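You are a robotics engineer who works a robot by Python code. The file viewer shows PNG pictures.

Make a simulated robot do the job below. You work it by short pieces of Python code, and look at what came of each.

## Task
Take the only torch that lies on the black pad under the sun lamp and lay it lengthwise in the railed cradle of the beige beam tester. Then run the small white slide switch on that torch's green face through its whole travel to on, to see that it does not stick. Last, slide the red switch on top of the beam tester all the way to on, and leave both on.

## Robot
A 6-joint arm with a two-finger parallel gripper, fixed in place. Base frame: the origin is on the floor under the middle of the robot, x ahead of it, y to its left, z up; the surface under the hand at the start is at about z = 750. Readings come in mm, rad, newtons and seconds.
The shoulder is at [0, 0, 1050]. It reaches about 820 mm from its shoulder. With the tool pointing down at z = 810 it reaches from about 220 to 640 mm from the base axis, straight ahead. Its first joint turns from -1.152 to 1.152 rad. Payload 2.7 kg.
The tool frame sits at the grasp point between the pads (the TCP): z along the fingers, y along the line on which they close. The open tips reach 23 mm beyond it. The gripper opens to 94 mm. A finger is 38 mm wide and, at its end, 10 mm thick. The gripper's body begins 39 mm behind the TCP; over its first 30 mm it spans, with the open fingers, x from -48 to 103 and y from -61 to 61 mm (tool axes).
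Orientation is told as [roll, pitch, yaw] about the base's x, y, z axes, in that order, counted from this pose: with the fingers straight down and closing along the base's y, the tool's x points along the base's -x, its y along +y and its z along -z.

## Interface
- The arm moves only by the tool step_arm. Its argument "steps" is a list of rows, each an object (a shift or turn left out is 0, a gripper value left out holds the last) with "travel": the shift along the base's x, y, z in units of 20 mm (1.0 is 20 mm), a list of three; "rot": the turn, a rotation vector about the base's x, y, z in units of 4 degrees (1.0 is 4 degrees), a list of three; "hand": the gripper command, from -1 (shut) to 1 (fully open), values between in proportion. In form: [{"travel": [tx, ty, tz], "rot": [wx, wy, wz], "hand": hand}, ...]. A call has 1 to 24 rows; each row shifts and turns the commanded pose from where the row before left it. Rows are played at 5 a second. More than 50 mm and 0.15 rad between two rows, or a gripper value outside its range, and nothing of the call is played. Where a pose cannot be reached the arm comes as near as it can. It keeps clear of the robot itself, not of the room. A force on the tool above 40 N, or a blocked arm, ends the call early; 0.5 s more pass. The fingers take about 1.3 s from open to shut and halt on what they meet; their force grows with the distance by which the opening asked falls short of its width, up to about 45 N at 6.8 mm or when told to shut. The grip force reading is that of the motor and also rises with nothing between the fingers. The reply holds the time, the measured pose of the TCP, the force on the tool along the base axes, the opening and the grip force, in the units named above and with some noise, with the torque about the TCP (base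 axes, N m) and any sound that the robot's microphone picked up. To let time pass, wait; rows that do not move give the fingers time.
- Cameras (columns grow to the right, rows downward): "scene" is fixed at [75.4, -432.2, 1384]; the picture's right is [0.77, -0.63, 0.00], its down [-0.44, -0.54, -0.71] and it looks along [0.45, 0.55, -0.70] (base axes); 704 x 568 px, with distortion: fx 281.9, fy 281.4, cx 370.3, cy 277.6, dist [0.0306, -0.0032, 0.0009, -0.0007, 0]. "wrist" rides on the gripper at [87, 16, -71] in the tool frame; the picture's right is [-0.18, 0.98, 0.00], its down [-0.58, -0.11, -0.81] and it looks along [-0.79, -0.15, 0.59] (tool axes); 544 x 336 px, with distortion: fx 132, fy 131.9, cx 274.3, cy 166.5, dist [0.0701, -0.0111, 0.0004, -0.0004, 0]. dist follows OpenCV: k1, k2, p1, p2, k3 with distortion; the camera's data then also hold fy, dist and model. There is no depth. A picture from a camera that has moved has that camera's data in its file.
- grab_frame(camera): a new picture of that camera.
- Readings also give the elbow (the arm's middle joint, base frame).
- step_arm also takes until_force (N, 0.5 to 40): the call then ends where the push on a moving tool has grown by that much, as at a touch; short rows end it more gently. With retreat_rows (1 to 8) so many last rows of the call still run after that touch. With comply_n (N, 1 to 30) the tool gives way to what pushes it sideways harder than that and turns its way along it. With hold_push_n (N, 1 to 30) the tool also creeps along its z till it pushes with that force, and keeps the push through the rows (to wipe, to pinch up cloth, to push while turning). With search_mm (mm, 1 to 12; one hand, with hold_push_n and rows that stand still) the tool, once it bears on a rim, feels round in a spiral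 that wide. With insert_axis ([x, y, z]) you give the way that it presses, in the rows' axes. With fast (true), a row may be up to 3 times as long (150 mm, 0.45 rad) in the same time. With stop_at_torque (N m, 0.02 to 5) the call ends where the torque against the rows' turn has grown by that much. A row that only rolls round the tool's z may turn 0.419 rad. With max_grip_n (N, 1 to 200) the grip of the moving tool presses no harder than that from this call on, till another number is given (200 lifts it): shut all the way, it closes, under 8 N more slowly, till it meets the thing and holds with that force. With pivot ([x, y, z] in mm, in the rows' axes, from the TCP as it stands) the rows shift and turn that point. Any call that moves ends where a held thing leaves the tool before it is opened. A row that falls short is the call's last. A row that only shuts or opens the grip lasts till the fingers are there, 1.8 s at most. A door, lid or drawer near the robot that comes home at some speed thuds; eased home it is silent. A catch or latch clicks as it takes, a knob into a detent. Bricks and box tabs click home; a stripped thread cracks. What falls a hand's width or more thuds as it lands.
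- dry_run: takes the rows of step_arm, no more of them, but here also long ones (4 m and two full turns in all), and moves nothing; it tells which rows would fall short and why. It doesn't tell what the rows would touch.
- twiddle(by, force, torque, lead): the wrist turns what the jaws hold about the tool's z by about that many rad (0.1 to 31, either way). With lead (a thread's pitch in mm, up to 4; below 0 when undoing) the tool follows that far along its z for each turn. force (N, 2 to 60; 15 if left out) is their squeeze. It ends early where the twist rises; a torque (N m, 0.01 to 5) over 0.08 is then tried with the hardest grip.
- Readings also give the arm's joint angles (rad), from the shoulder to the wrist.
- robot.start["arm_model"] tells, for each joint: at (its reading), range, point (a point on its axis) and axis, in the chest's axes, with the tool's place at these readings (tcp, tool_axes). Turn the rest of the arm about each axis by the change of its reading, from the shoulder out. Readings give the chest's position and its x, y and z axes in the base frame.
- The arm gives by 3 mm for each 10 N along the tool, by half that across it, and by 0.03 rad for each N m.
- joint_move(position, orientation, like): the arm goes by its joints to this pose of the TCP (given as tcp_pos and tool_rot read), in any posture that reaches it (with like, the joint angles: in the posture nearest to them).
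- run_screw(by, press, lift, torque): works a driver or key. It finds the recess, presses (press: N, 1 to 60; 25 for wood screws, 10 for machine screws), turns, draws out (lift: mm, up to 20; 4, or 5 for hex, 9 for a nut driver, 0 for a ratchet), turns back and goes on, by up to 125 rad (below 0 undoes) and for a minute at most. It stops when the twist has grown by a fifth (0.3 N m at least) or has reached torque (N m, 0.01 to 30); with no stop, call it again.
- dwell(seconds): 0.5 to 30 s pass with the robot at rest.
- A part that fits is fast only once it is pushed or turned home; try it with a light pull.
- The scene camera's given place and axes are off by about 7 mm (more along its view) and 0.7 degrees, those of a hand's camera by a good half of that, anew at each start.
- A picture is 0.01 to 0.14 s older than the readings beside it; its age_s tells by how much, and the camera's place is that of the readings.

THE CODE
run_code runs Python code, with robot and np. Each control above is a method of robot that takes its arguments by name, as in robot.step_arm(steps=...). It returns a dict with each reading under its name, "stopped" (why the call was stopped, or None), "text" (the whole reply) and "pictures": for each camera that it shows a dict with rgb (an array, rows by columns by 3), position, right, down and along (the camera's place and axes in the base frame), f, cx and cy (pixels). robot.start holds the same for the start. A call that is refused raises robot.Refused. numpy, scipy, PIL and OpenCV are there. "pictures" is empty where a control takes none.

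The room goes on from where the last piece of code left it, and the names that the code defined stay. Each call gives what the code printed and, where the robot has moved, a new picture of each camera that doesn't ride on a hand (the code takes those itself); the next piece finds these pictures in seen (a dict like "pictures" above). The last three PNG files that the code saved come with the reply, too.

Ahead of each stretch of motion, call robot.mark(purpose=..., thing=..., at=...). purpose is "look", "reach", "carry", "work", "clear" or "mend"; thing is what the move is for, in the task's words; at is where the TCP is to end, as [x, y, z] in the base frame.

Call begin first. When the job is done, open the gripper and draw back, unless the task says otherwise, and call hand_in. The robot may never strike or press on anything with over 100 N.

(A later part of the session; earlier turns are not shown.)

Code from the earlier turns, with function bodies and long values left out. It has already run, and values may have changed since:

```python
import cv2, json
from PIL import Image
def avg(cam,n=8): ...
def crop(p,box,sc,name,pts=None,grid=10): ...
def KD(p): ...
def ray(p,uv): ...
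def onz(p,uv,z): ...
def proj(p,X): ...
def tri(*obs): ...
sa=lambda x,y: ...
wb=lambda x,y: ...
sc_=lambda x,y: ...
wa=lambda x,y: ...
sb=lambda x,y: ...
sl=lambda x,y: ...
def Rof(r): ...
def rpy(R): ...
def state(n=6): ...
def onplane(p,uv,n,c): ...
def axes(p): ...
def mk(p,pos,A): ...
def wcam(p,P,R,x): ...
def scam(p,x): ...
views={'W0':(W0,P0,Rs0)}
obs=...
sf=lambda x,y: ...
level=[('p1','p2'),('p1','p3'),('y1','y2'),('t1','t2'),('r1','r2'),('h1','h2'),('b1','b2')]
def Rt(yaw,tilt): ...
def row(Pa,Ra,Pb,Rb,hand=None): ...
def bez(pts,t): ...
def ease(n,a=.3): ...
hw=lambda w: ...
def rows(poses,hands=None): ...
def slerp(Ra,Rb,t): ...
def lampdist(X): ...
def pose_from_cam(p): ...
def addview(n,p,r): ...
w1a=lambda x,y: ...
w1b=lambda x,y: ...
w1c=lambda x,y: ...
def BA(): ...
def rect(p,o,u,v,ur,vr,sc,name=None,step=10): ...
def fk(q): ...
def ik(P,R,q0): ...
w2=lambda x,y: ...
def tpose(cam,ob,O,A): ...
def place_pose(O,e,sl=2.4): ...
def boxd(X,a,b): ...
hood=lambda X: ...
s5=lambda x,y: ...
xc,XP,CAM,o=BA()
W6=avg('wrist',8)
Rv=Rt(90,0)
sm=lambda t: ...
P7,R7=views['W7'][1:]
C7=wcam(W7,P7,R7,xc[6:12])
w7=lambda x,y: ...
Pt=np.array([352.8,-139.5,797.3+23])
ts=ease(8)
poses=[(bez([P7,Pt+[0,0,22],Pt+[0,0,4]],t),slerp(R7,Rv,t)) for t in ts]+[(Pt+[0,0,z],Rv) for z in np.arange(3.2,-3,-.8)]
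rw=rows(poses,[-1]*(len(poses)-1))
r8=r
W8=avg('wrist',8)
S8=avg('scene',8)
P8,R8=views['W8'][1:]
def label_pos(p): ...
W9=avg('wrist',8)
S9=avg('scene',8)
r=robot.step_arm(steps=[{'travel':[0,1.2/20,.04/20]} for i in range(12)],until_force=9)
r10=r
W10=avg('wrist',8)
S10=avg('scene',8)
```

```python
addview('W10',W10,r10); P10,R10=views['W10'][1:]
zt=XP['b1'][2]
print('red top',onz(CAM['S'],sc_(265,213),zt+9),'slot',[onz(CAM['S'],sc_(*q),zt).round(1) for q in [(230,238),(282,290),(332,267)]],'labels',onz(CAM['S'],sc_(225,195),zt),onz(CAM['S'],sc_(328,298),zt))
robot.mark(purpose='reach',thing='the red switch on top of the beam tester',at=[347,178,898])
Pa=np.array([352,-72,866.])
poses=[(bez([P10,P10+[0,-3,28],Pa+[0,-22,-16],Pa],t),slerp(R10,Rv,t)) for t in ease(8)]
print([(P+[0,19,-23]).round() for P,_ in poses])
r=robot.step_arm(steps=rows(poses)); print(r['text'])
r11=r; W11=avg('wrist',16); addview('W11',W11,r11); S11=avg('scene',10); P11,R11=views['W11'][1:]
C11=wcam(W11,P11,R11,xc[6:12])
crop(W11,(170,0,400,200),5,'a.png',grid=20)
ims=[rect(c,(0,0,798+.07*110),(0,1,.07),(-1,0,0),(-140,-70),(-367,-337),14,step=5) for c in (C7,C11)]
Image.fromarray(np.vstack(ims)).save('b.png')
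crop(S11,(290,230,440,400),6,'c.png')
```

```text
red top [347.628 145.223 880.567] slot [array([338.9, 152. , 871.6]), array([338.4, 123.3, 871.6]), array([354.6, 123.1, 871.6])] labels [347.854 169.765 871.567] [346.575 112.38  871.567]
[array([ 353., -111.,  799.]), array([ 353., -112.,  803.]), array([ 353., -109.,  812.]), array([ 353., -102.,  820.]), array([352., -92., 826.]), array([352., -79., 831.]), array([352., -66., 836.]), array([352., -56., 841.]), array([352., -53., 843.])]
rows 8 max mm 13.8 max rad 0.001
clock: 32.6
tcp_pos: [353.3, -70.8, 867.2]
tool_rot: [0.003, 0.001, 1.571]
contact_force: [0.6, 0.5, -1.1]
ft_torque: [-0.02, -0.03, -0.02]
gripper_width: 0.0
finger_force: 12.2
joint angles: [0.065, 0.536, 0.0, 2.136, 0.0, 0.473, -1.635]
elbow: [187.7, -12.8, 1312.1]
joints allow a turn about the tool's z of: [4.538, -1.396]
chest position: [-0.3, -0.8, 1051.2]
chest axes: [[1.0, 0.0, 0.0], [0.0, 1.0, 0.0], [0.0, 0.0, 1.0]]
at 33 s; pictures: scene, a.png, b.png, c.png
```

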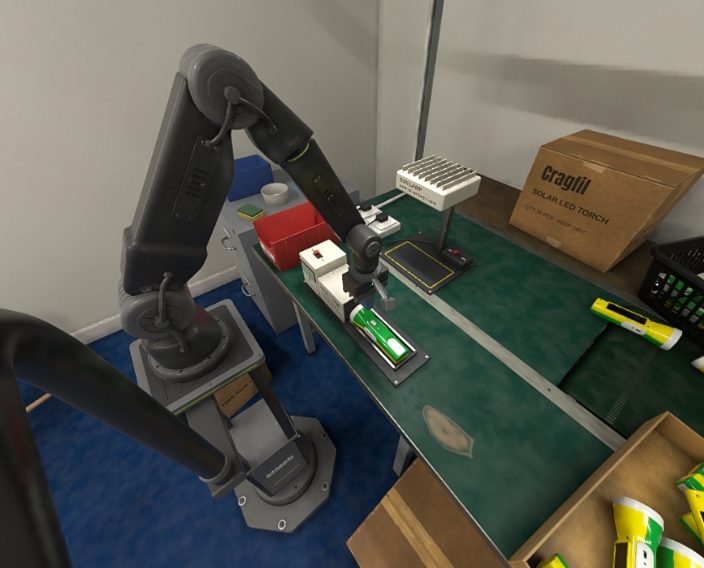

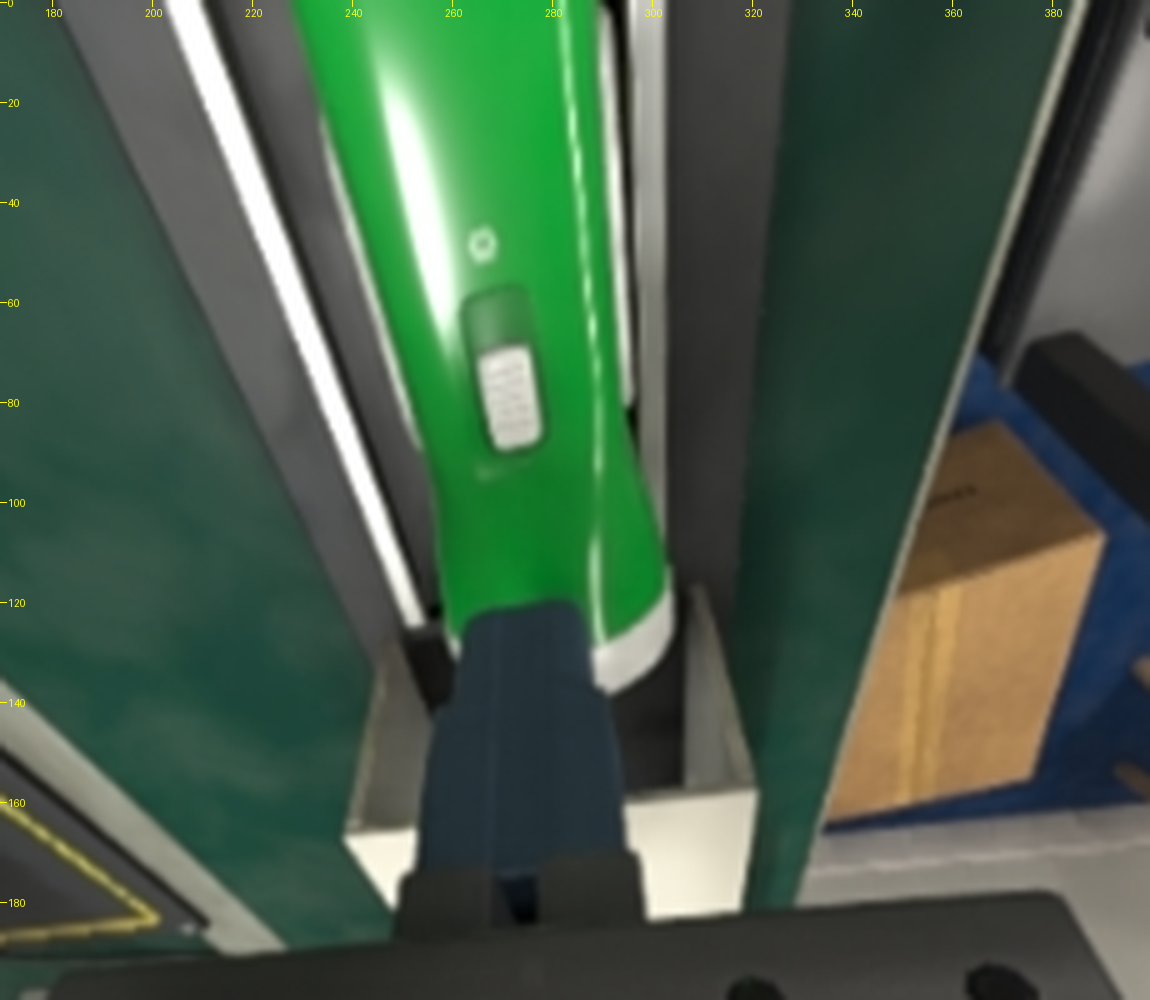

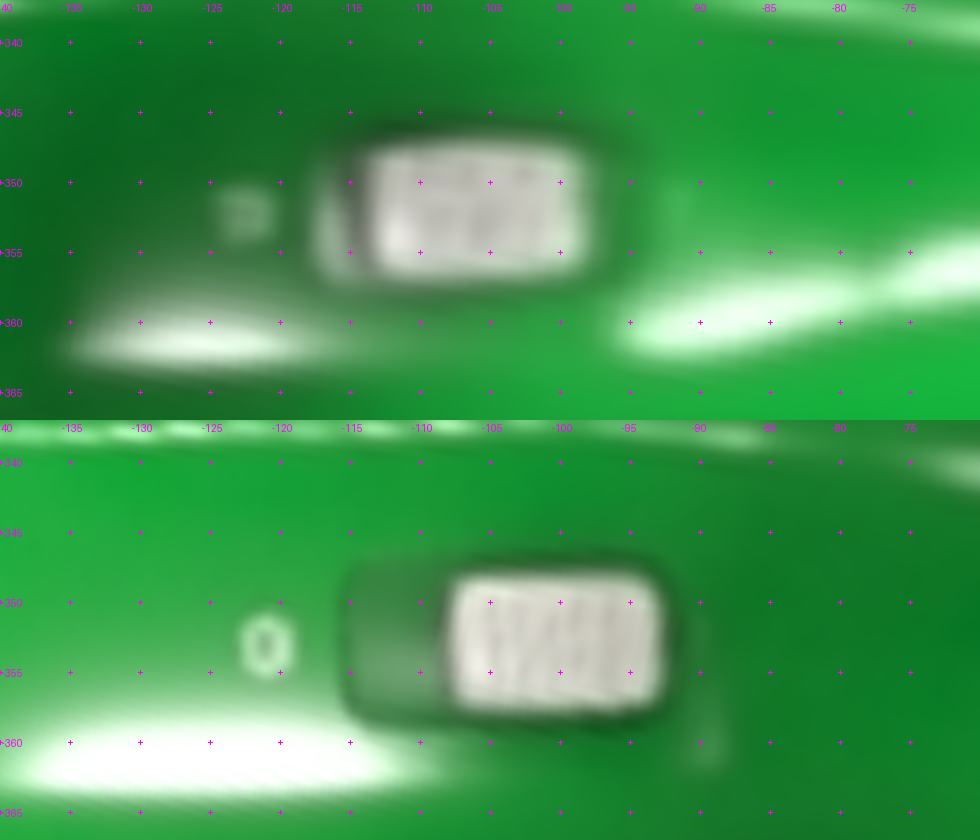

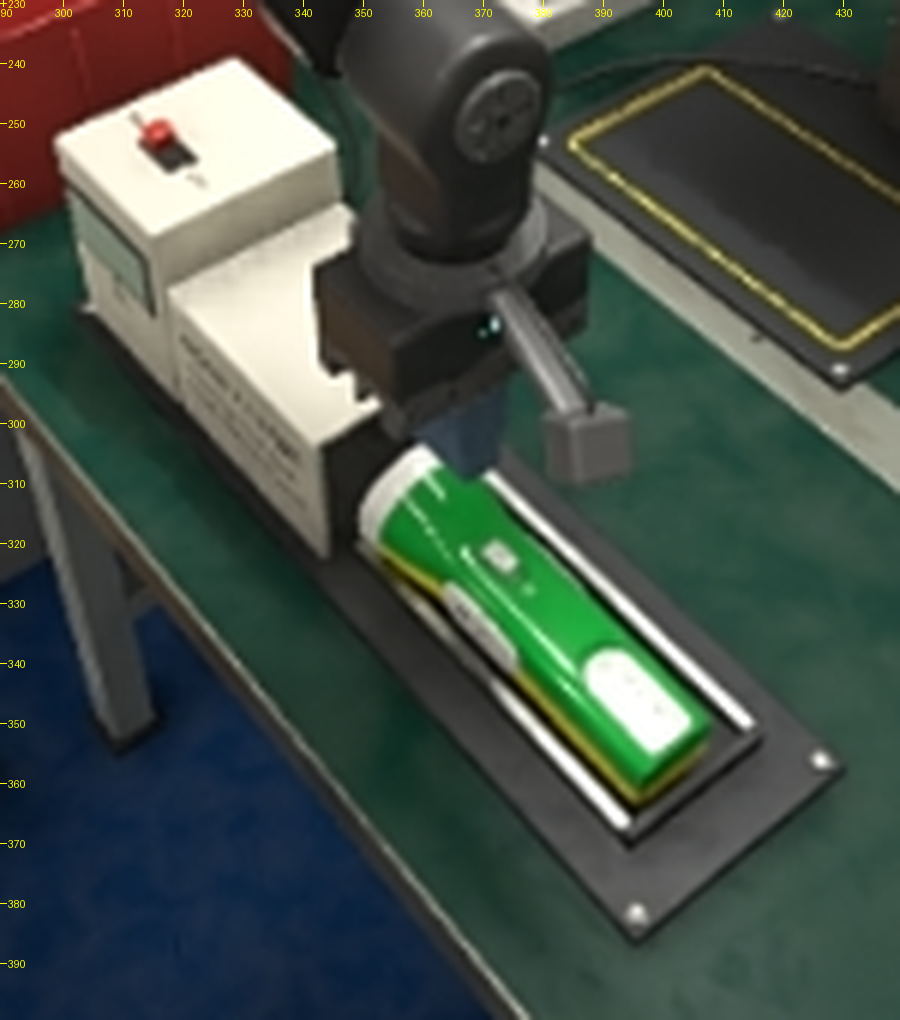

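```python
crop(W11,(250,40,295,102),16,'a.png',grid=5)
for c,x0 in ((C7,352),(C11,352.8)):
    im=np.array(rect(c,(0,0,798+.07*110),(0,1,.07),(-1,0,0),(-127,-86),(-x0-2.5,-x0+2.5),2,step=1000)).astype(float).mean(0)
    print(c['position']); print(' '.join(f"{-127+i/2}:{int(v[0])}/{int(v[1])}" for i,v in enumerate(im)))
im=np.array(rect(C11,(0,0,798+.07*110),(0,1,.07),(-1,0,0),(-103,-97),(-363,-343),2,step=1000)).astype(float).mean(1)
print(' '.join(f"{343+i/2}:{int(v[0])}/{int(v[1])}" for i,v in enumerate(im)))
crop(W6,(255,160,285,190),25,'b.png',grid=5)
```

```text
[ 343.427 -200.549  917.451]
-127.0:30/103 -126.5:31/103 -126.0:34/104 -125.5:38/105 -125.0:45/108 -124.5:54/114 -124.0:66/123 -123.5:75/129 -123.0:81/134 -122.5:84/136 -122.0:84/136 -121.5:82/136 -121.0:73/130 -120.5:61/120 -120.0:50/111 -119.5:44/105 -119.0:45/105 -118.5:52/107 -118.0:66/115 -117.5:85/128 -117.0:103/140 -116.5:113/143 -116.0:110/136 -115.5:102/122 -115.0:94/111 -114.5:96/108 -114.0:112/121 -113.5:137/143 -113.0:166/170 -112.5:189/191 -112.0:202/203 -111.5:206/207 -111.0:203/203 -110.5:197/197 -110.0:193/193 -109.5:190/190 -109.0:189/189 -108.5:190/190 -108.0:191/190 -107.5:192/192 -107.0:191/191 -106.5:188/188 -106.0:186/187 -105.5:187/187 -105.0:190/190 -104.5:193/193 -104.0:195/195 -103.5:197/196 -103.0:197/197 -102.5:196/197 -102.0:197/199 -101.5:199/203 -101.0:202/208 -100.5:201/211 -100.0:193/210 -99.5:180/203 -99.0:160/192 -98.5:132/174 -98.0:108/159 -97.5:86/147 -97.0:67/138 -96.5:57/136 -96.0:50/135 -95.5:45/136 -95.0:44/139 -94.5:44/143 -94.0:46/148 -93.5:49/154 -93.0:53/160 -92.5:57/166 -92.0:61/171 -91.5:62/174 -91.0:61/174 -90.5:58/173 -90.0:56/172 -89.5:54/172 -89.0:54/172 -88.5:53/171 -88.0:52/171 -87.5:51/171 -87.0:49/171 -86.5:48/170
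[ 340.725 -151.919  934.837]
-127.0:71/175 -126.5:72/175 -126.0:72/175 -125.5:73/174 -125.0:73/174 -124.5:75/174 -124.0:75/172 -123.5:78/170 -123.0:93/177 -122.5:121/194 -122.0:139/204 -121.5:142/202 -121.0:145/203 -120.5:151/208 -120.0:150/210 -119.5:133/200 -119.0:104/181 -118.5:82/169 -118.0:73/166 -117.5:70/167 -117.0:70/166 -116.5:68/162 -116.0:62/149 -115.5:58/138 -115.0:65/138 -114.5:74/143 -114.0:80/146 -113.5:82/146 -113.0:83/146 -112.5:84/146 -112.0:84/146 -111.5:84/145 -111.0:83/143 -110.5:83/141 -110.0:84/139 -109.5:84/135 -109.0:87/128 -108.5:97/126 -108.0:129/146 -107.5:174/181 -107.0:210/212 -106.5:226/226 -106.0:230/229 -105.5:225/223 -105.0:214/213 -104.5:212/210 -104.0:217/216 -103.5:217/216 -103.0:211/210 -102.5:210/209 -102.0:212/211 -101.5:212/210 -101.0:208/206 -100.5:205/204 -100.0:208/206 -99.5:206/205 -99.0:200/198 -98.5:200/198 -98.0:203/202 -97.5:202/201 -97.0:196/195 -96.5:191/190 -96.0:194/192 -95.5:198/197 -95.0:199/199 -94.5:199/201 -94.0:191/198 -93.5:167/182 -93.0:123/149 -92.5:78/117 -92.0:47/100 -91.5:35/99 -91.0:33/106 -90.5:35/114 -90.0:35/117 -89.5:31/117 -89.0:27/116 -88.5:24/116 -88.0:21/116 -87.5:19/117 -87.0:18/118 -86.5:17/119
343.0:17/138 343.5:18/137 344.0:19/135 344.5:20/133 345.0:23/131 345.5:26/128 346.0:29/120 346.5:30/109 347.0:39/102 347.5:65/111 348.0:110/141 348.5:161/179 349.0:199/207 349.5:212/214 350.0:211/211 350.5:208/206 351.0:207/204 351.5:205/203 352.0:206/204 352.5:207/205 353.0:207/205 353.5:205/205 354.0:205/204 354.5:206/205 355.0:208/207 355.5:210/210 356.0:208/211 356.5:202/208 357.0:177/190 357.5:132/156 358.0:81/119 358.5:45/98 359.0:28/97 359.5:26/109 360.0:26/118 360.5:25/124 361.0:25/127 361.5:25/130 362.0:26/133 362.5:27/135
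at 33 s; pictures: a.png, b.png
```

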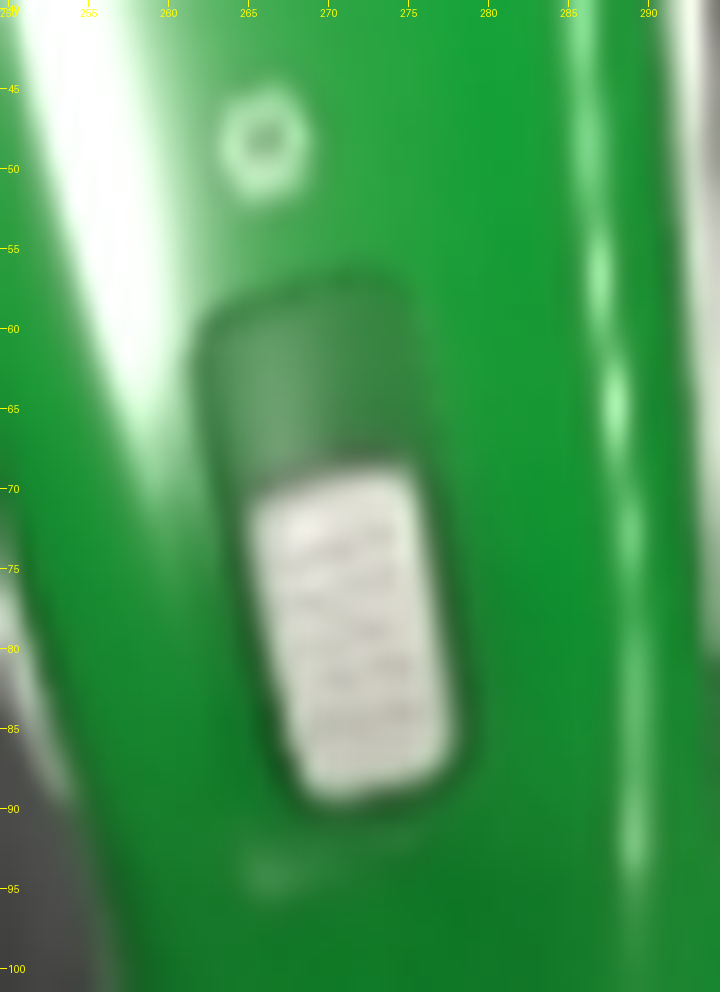

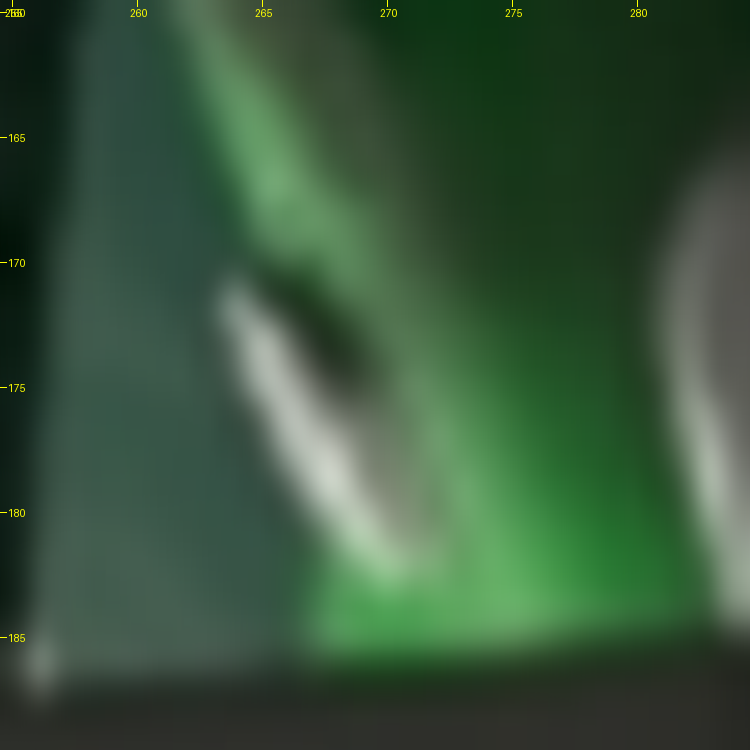

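```python
print('bin corner',tri((CAM['S'],(337.3,217)),(CAM['W0'],(418,96.5))))
obs['h1']['W11']=w7(345,838); obs['h3']={'S':sc_(533,745),'W11':w7(757,793)}; level.append(('h1','h3'))
obs['r3']={'S':sb(349,124),'W7':w7(467,776),'W11':w7(415,626)}; level.append(('r2','r3'))
obs['r2']['W8']=w7(106,89); obs['y2']['W11']=w7(156,918); obs['r2']['W6']=w2(310,72)
del views['W10']
xc,XP,CAM,o=BA(); print(xc[:12],np.sqrt(np.mean(o.fun**2)))
for k in ('h1','h3','b1','b2','r3'): print(k,XP[k].round(1))
zt=XP['b1'][2]; K=onz(CAM['S'],sc_(265,213),zt+9); print(K)
Pr=np.array([K[0],K[1]+34,zt+23+4.5])
poses=[(bez([P11,P11+[0,50,55],Pr+[0,-70,60],Pr+[0,4,48],Pr],t),slerp(R11,Rv,t)) for t in ease(16)]
tips=np.array([[x,y,-23] for x in(-10,0,10) for y in np.linspace(-19,19,9)])
cl=[(round(hood(P+tips)),round(boxd(P+tips,K-[8,8,10],K+[8,8,2]))) for P,_ in poses]; print(cl)
rw=rows(poses); d=robot.dry_run(steps=rw)['text']; print(d)
```

```text
bin corner (array([510.1, 279.4, 860.8]), [0.0, 0.0])
[-5.027  0.988  3.234 -0.004 -0.006  0.001 -5.804 -2.931  2.874  0.006
 -0.003  0.   ] 0.6494126637575017
h1 [411.  -28.2 836.4]
h3 [310.8 -27.7 836.5]
b1 [411.8  92.7 872.4]
b2 [411.6 180.5 872.4]
r3 [396.2 -36.4 767. ]
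[347.519 145.168 881.38 ]
[(25, 191), (23, 188), (23, 179), (31, 163), (45, 140), (57, 114), (50, 87), (40, 63), (43, 43), (45, 34), (44, 32), (39, 28), (32, 21), (23, 12), (14, 7), (7, 7), (5, 7)]
rows 16 max mm 30.0 max rad 0.0
every row is in reach
at 33 s; pictures: scene
```

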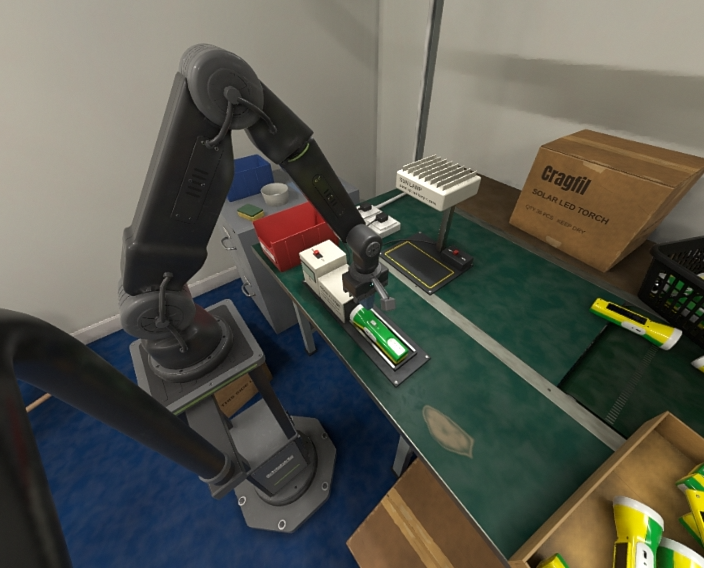

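```python
r=robot.step_arm(steps=rw); print(r['text'])
r12=r; W12=avg('wrist',12); addview('W12',W12,r12); S12=avg('scene',10); P12,R12=views['W12'][1:]; print(P12,fk(r['joint angles'])[0])
C12=wcam(W12,P12,R12,xc[6:12])
crop(W12,(150,0,380,200),5,'a.png',grid=20)
rect(C12,(0,0,zt),(0,-1,0),(1,0,0),(-185,-85),(305,415),9,'b.png')
crop(S12,(280,200,380,310),9,'c.png')
```

```text
clock: 36.1
tcp_pos: [348.3, 178.6, 899.3]
tool_rot: [0.003, -0.001, 1.571]
contact_force: [0.0, 0.2, 1.5]
ft_torque: [0.02, 0.01, -0.01]
gripper_width: 0.0
finger_force: 11.6
joint angles: [-0.599, 0.506, 0.0, 2.018, 0.003, 0.62, -0.976]
elbow: [149.8, 102.8, 1314.9]
joints allow a turn about the tool's z of: [4.014, -1.92]
chest position: [-0.3, -0.8, 1051.2]
chest axes: [[1.0, 0.0, 0.0], [0.0, 1.0, 0.0], [0.0, 0.0, 1.0]]
[347.849 178.979 899.301] [347.348 178.574 899.58 ]
at 36 s; pictures: scene, a.png, b.png, c.png
```

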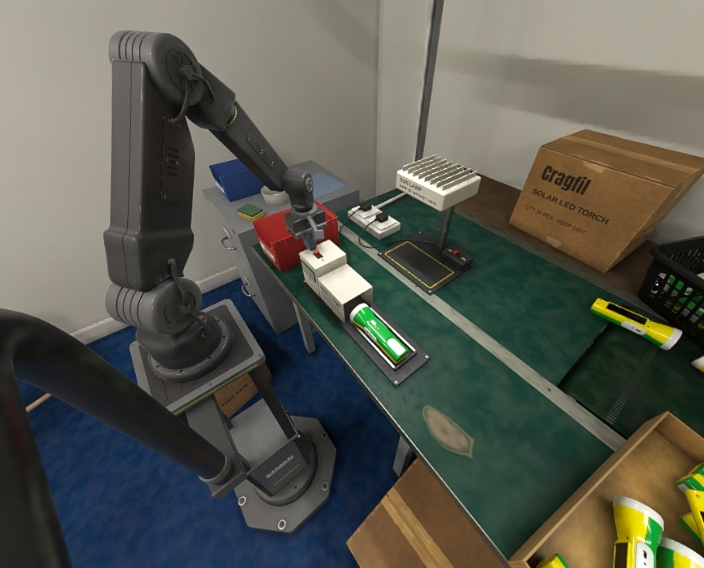

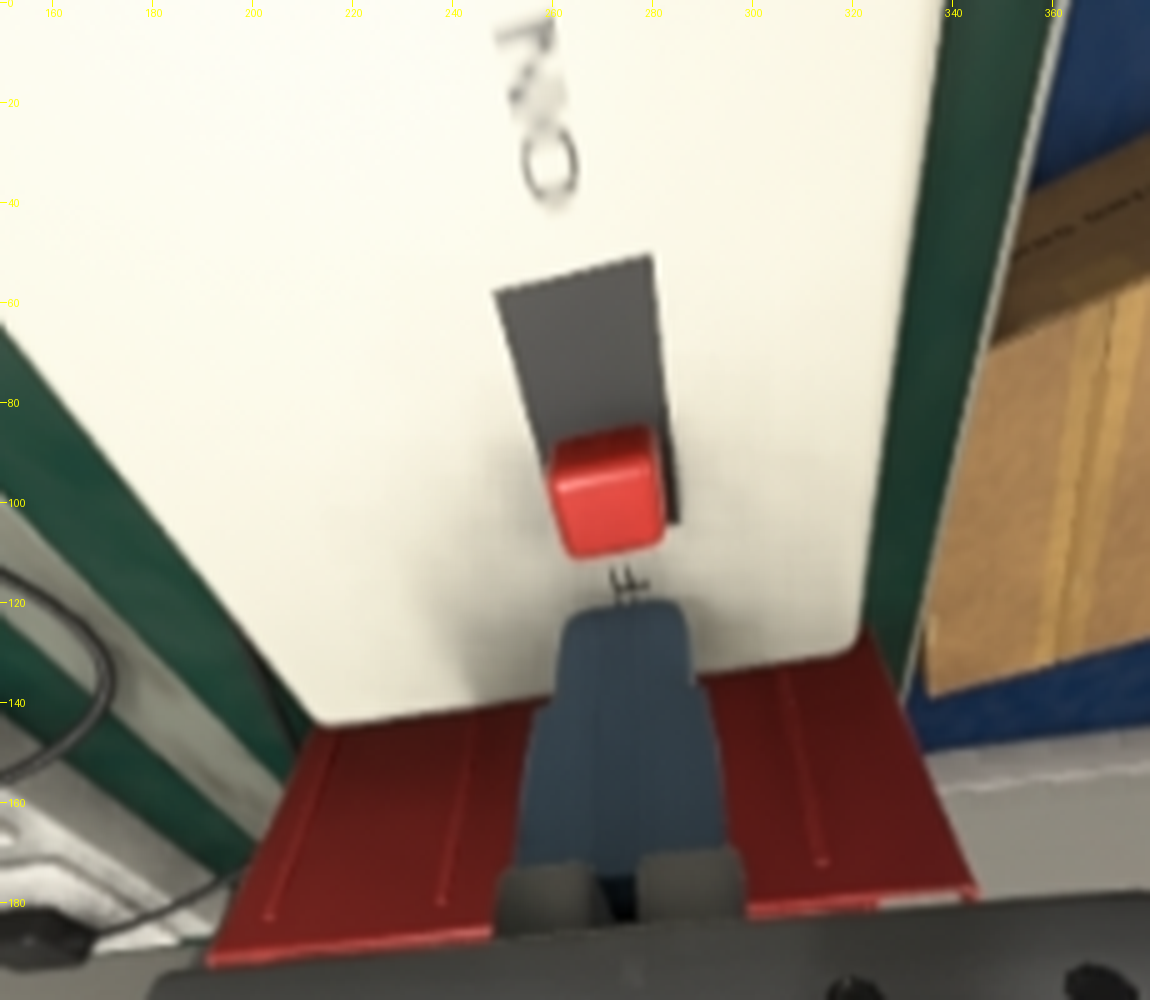

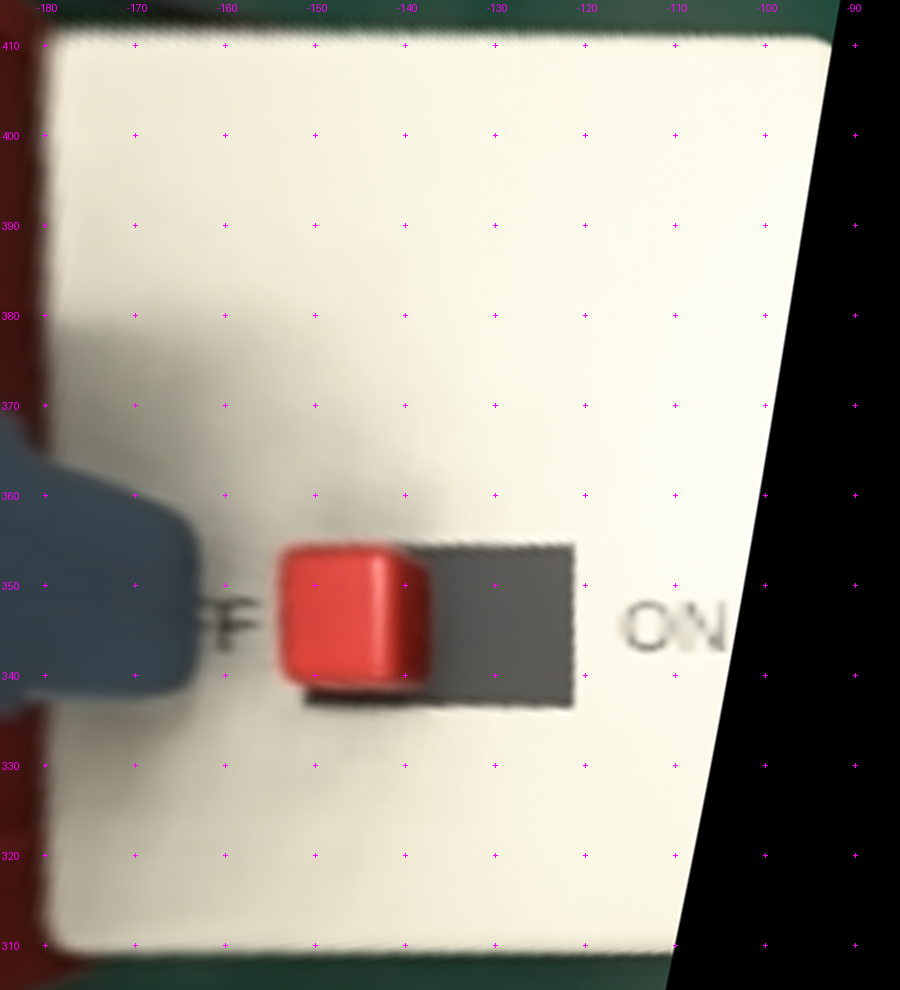

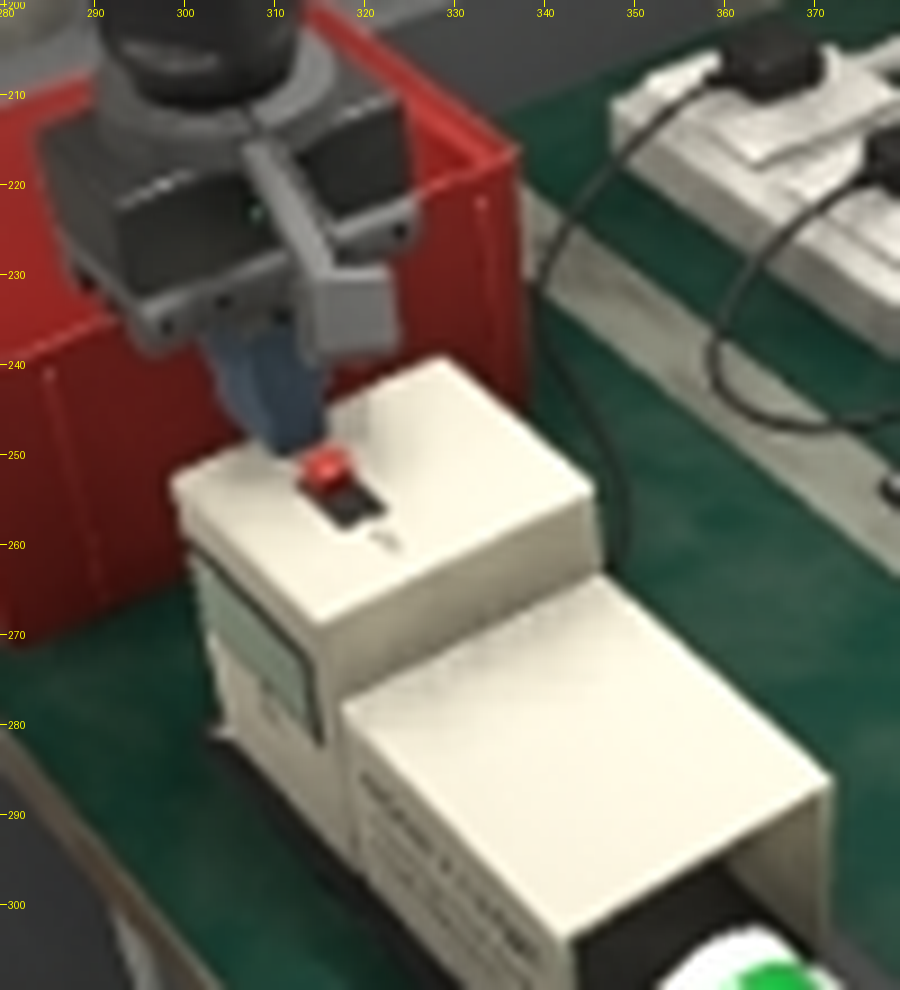

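```python
robot.mark(purpose='work',thing='the red switch on top of the beam tester, all the way to on',at=[346,154,898.5])
rw=[{'travel':[-.6/20,-3/20,-.3/20]} for _ in range(3)]+[{'travel':[0,-2.5/20,0]} for _ in range(4)]+[{'travel':[0,-1.4/20,0]} for _ in range(8)]
r=robot.step_arm(steps=rw,until_force=12); print(r['text'])
r13=r; W13=avg('wrist',12); addview('W13',W13,r13); S13=avg('scene',10); P13,R13=views['W13'][1:]; print(P13,fk(r['joint angles'])[0])
C13=wcam(W13,P13,R13,xc[6:12])
rect(C13,(0,0,zt),(0,-1,0),(1,0,0),(-185,-85),(305,415),9,'b.png')
crop(S13,(280,200,380,310),9,'c.png')
```

```text
clock: 39.8
tcp_pos: [345.7, 153.1, 899.0]
tool_rot: [0.0, -0.013, 1.57]
contact_force: [-0.4, 1.1, -0.7]
ft_torque: [0.03, 0.02, -0.01]
gripper_width: 0.0
finger_force: 11.8
joint angles: [-0.543, 0.478, 0.0, 2.072, 0.021, 0.583, -1.044]
elbow: [148.4, 89.3, 1321.9]
joints allow a turn about the tool's z of: [4.014, -1.92]
chest position: [-0.3, -0.8, 1051.2]
chest axes: [[1.0, 0.0, 0.0], [0.0, 1.0, 0.0], [0.0, 0.0, 1.0]]
heard: click
stopped in row 15: the force on the tool changed by as much as was asked; the commanded pose now lies on the row's line, as far along as the tool got
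[345.099 153.423 898.273] [344.986 153.712 898.709]
at 40 s; pictures: scene, b.png, c.png
```

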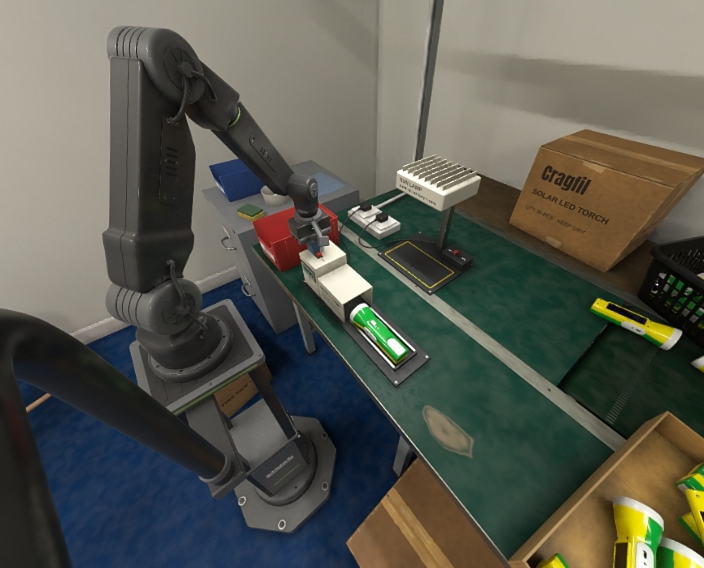

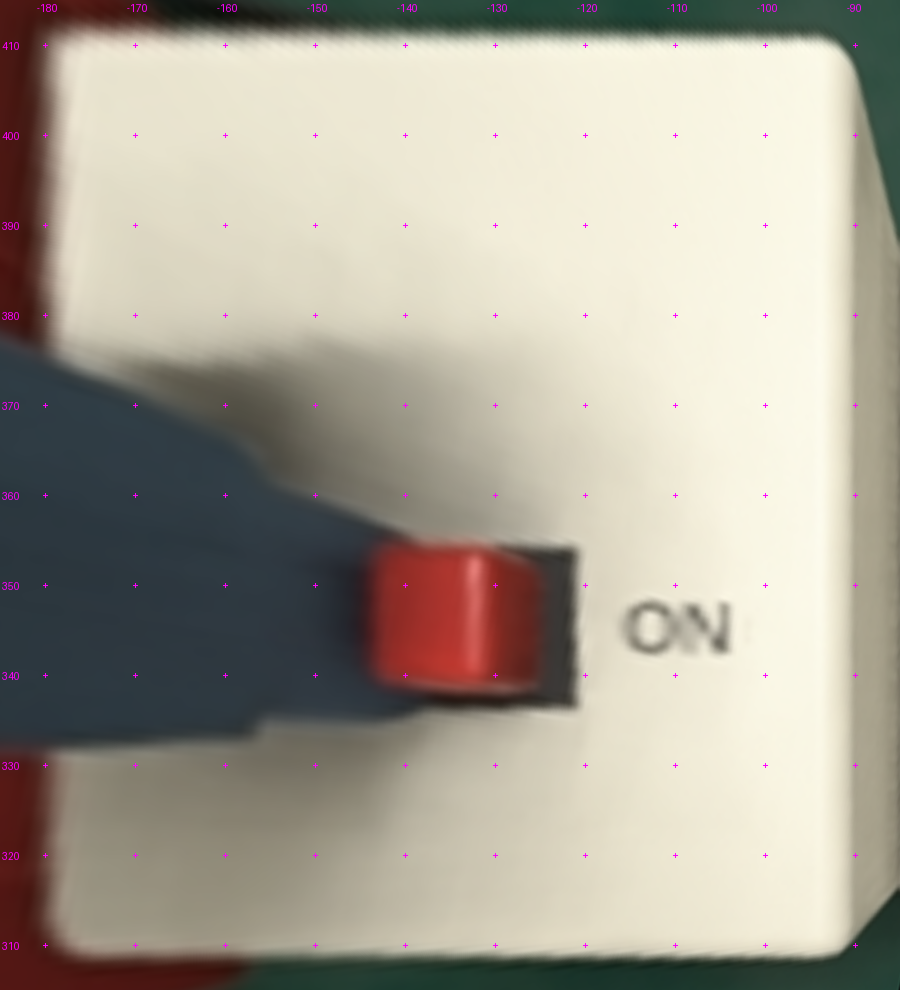

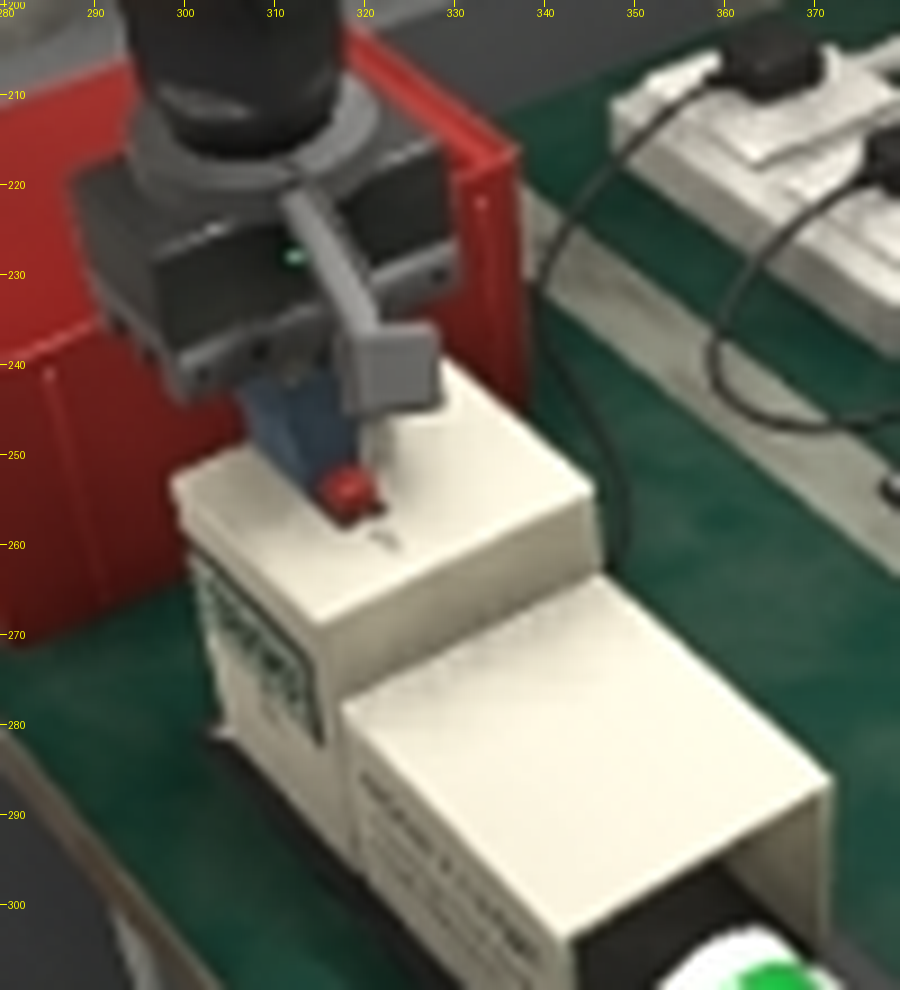

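```python
Pe=np.array([352,165,995.])
robot.mark(purpose='clear',thing='the beam tester',at=list(Pe))
poses=[(bez([P13,P13+[0,10,15],Pe],t),slerp(R13,Rv,t)) for t in ease(8)]
r=robot.step_arm(steps=rows(poses,[-1,1,1,1,1,1,1,1]),max_grip_n=200); print(r['text'])
r14=r; W14=avg('wrist',12); addview('W14',W14,r14); S14=avg('scene',16); P14,R14=views['W14'][1:]
rect(wcam(W14,P14,R14,xc[6:12]),(0,0,zt),(0,-1,0),(1,0,0),(-185,-85),(305,415),8,'a.png')
crop(S14,(285,225,445,400),6,'b.png')
cs=scam(S14,xc[:6])
Image.fromarray(np.vstack([rect(cs,(309,0,0),(0,-1,0),(0,0,1),(-185,-85),(800,875),8,step=1000),rect(cs,(0,0,798+.07*110),(0,1,.07),(-1,0,0),(-150,-50),(-375,-330),8)])).save('c.png')
```

```text
rows 8 max mm 20.5 max rad 0.002
clock: 41.8
tcp_pos: [352.0, 165.2, 993.8]
tool_rot: [0.004, 0.003, 1.568]
contact_force: [-0.3, 0.0, -0.1]
ft_torque: [0.01, -0.02, 0.0]
gripper_width: 93.7
finger_force: 0.0
joint angles: [-0.564, 0.298, 0.0, 1.957, -0.002, 0.89, -1.004]
elbow: [104.9, 63.6, 1349.4]
joints allow a turn about the tool's z of: [4.014, -1.92]
chest position: [-0.3, -0.8, 1051.2]
chest axes: [[1.0, 0.0, 0.0], [0.0, 1.0, 0.0], [0.0, 0.0, 1.0]]
at 42 s; pictures: scene, a.png, b.png, c.png
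```

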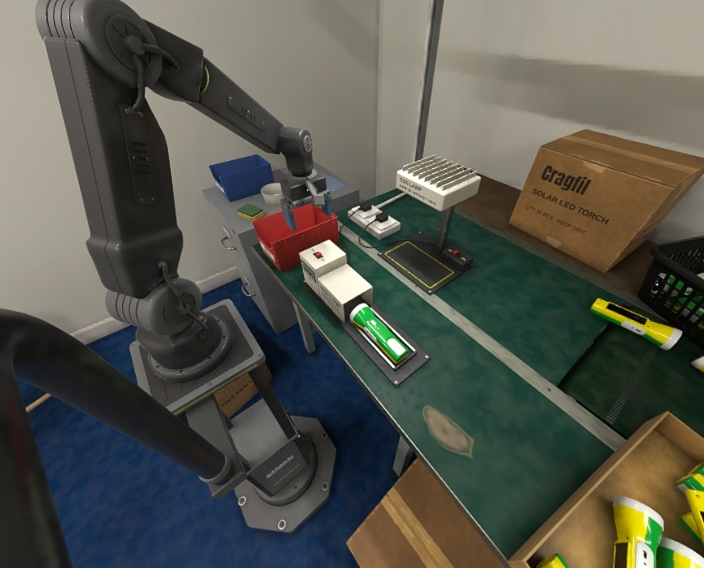

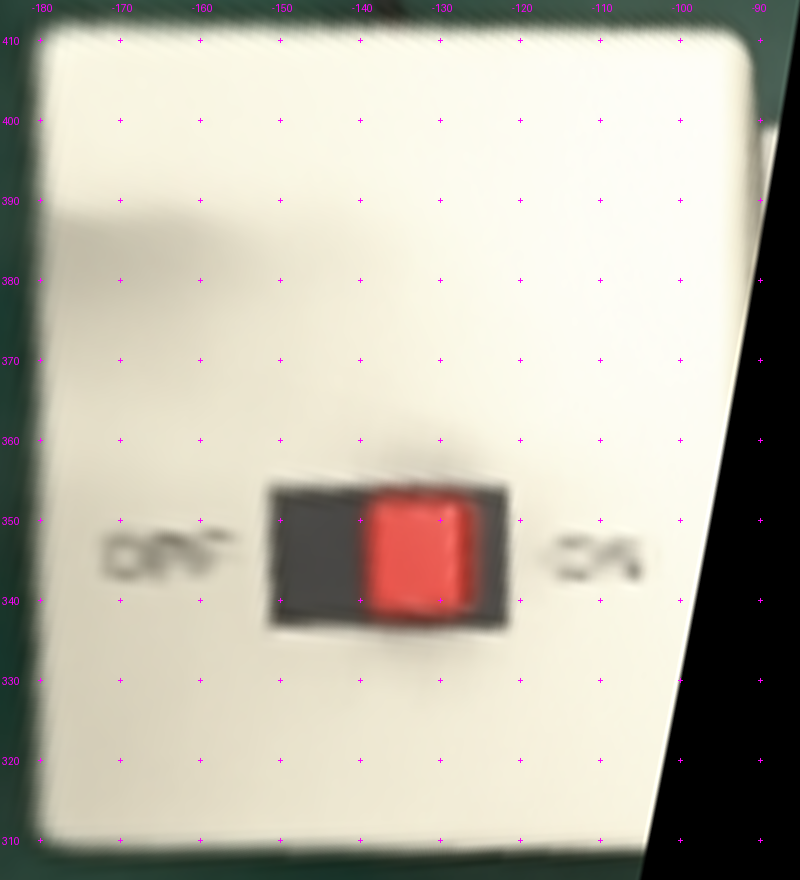

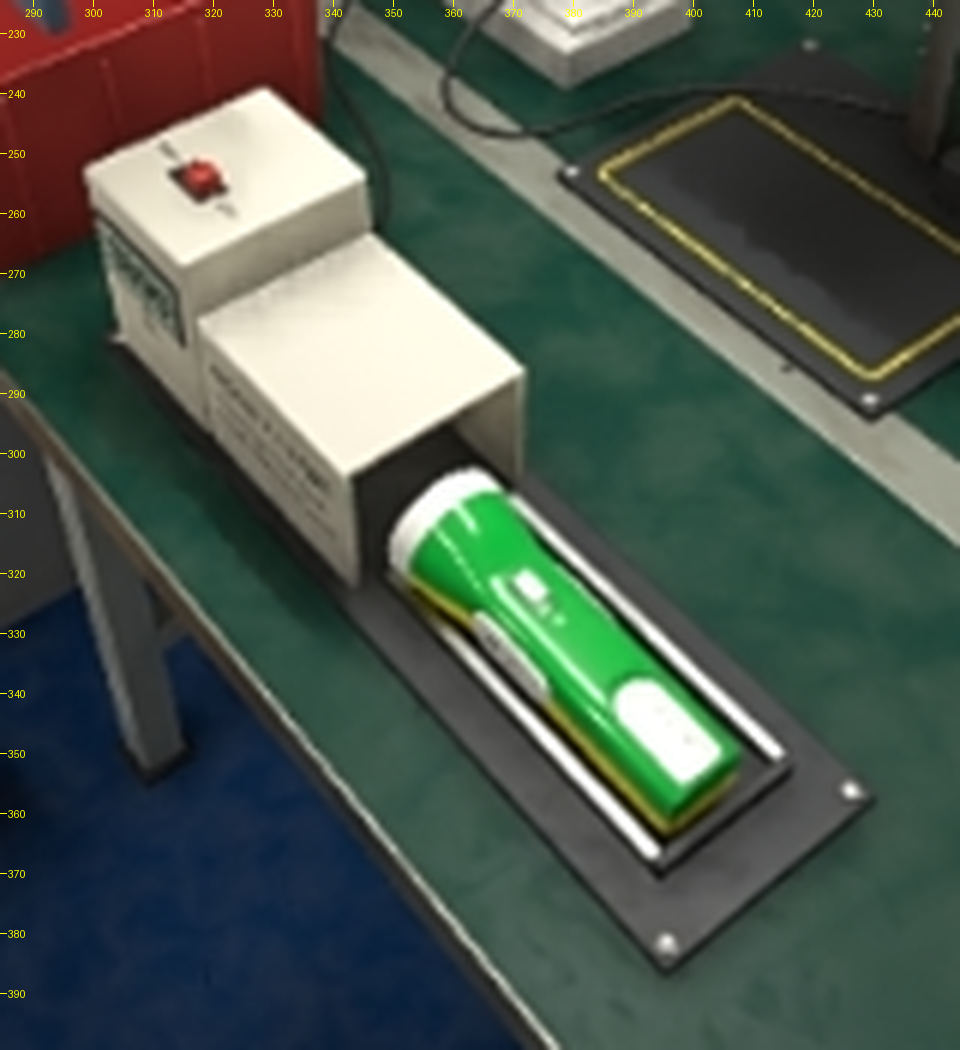

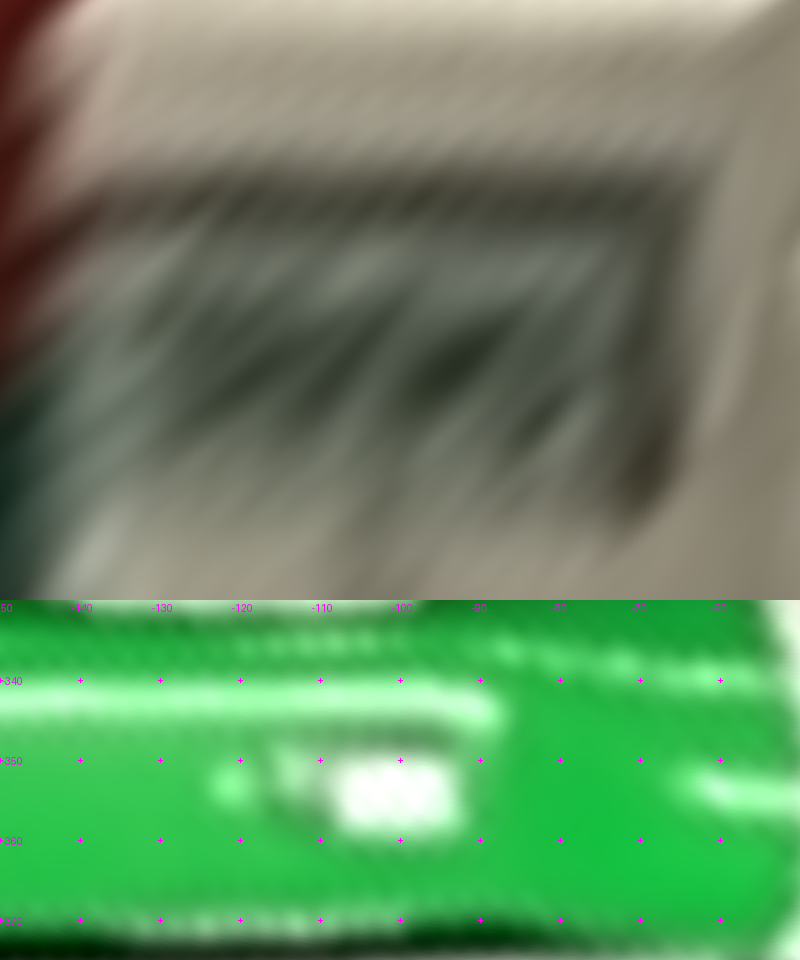

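Request:
hand_in()

```text
Handed in.
```

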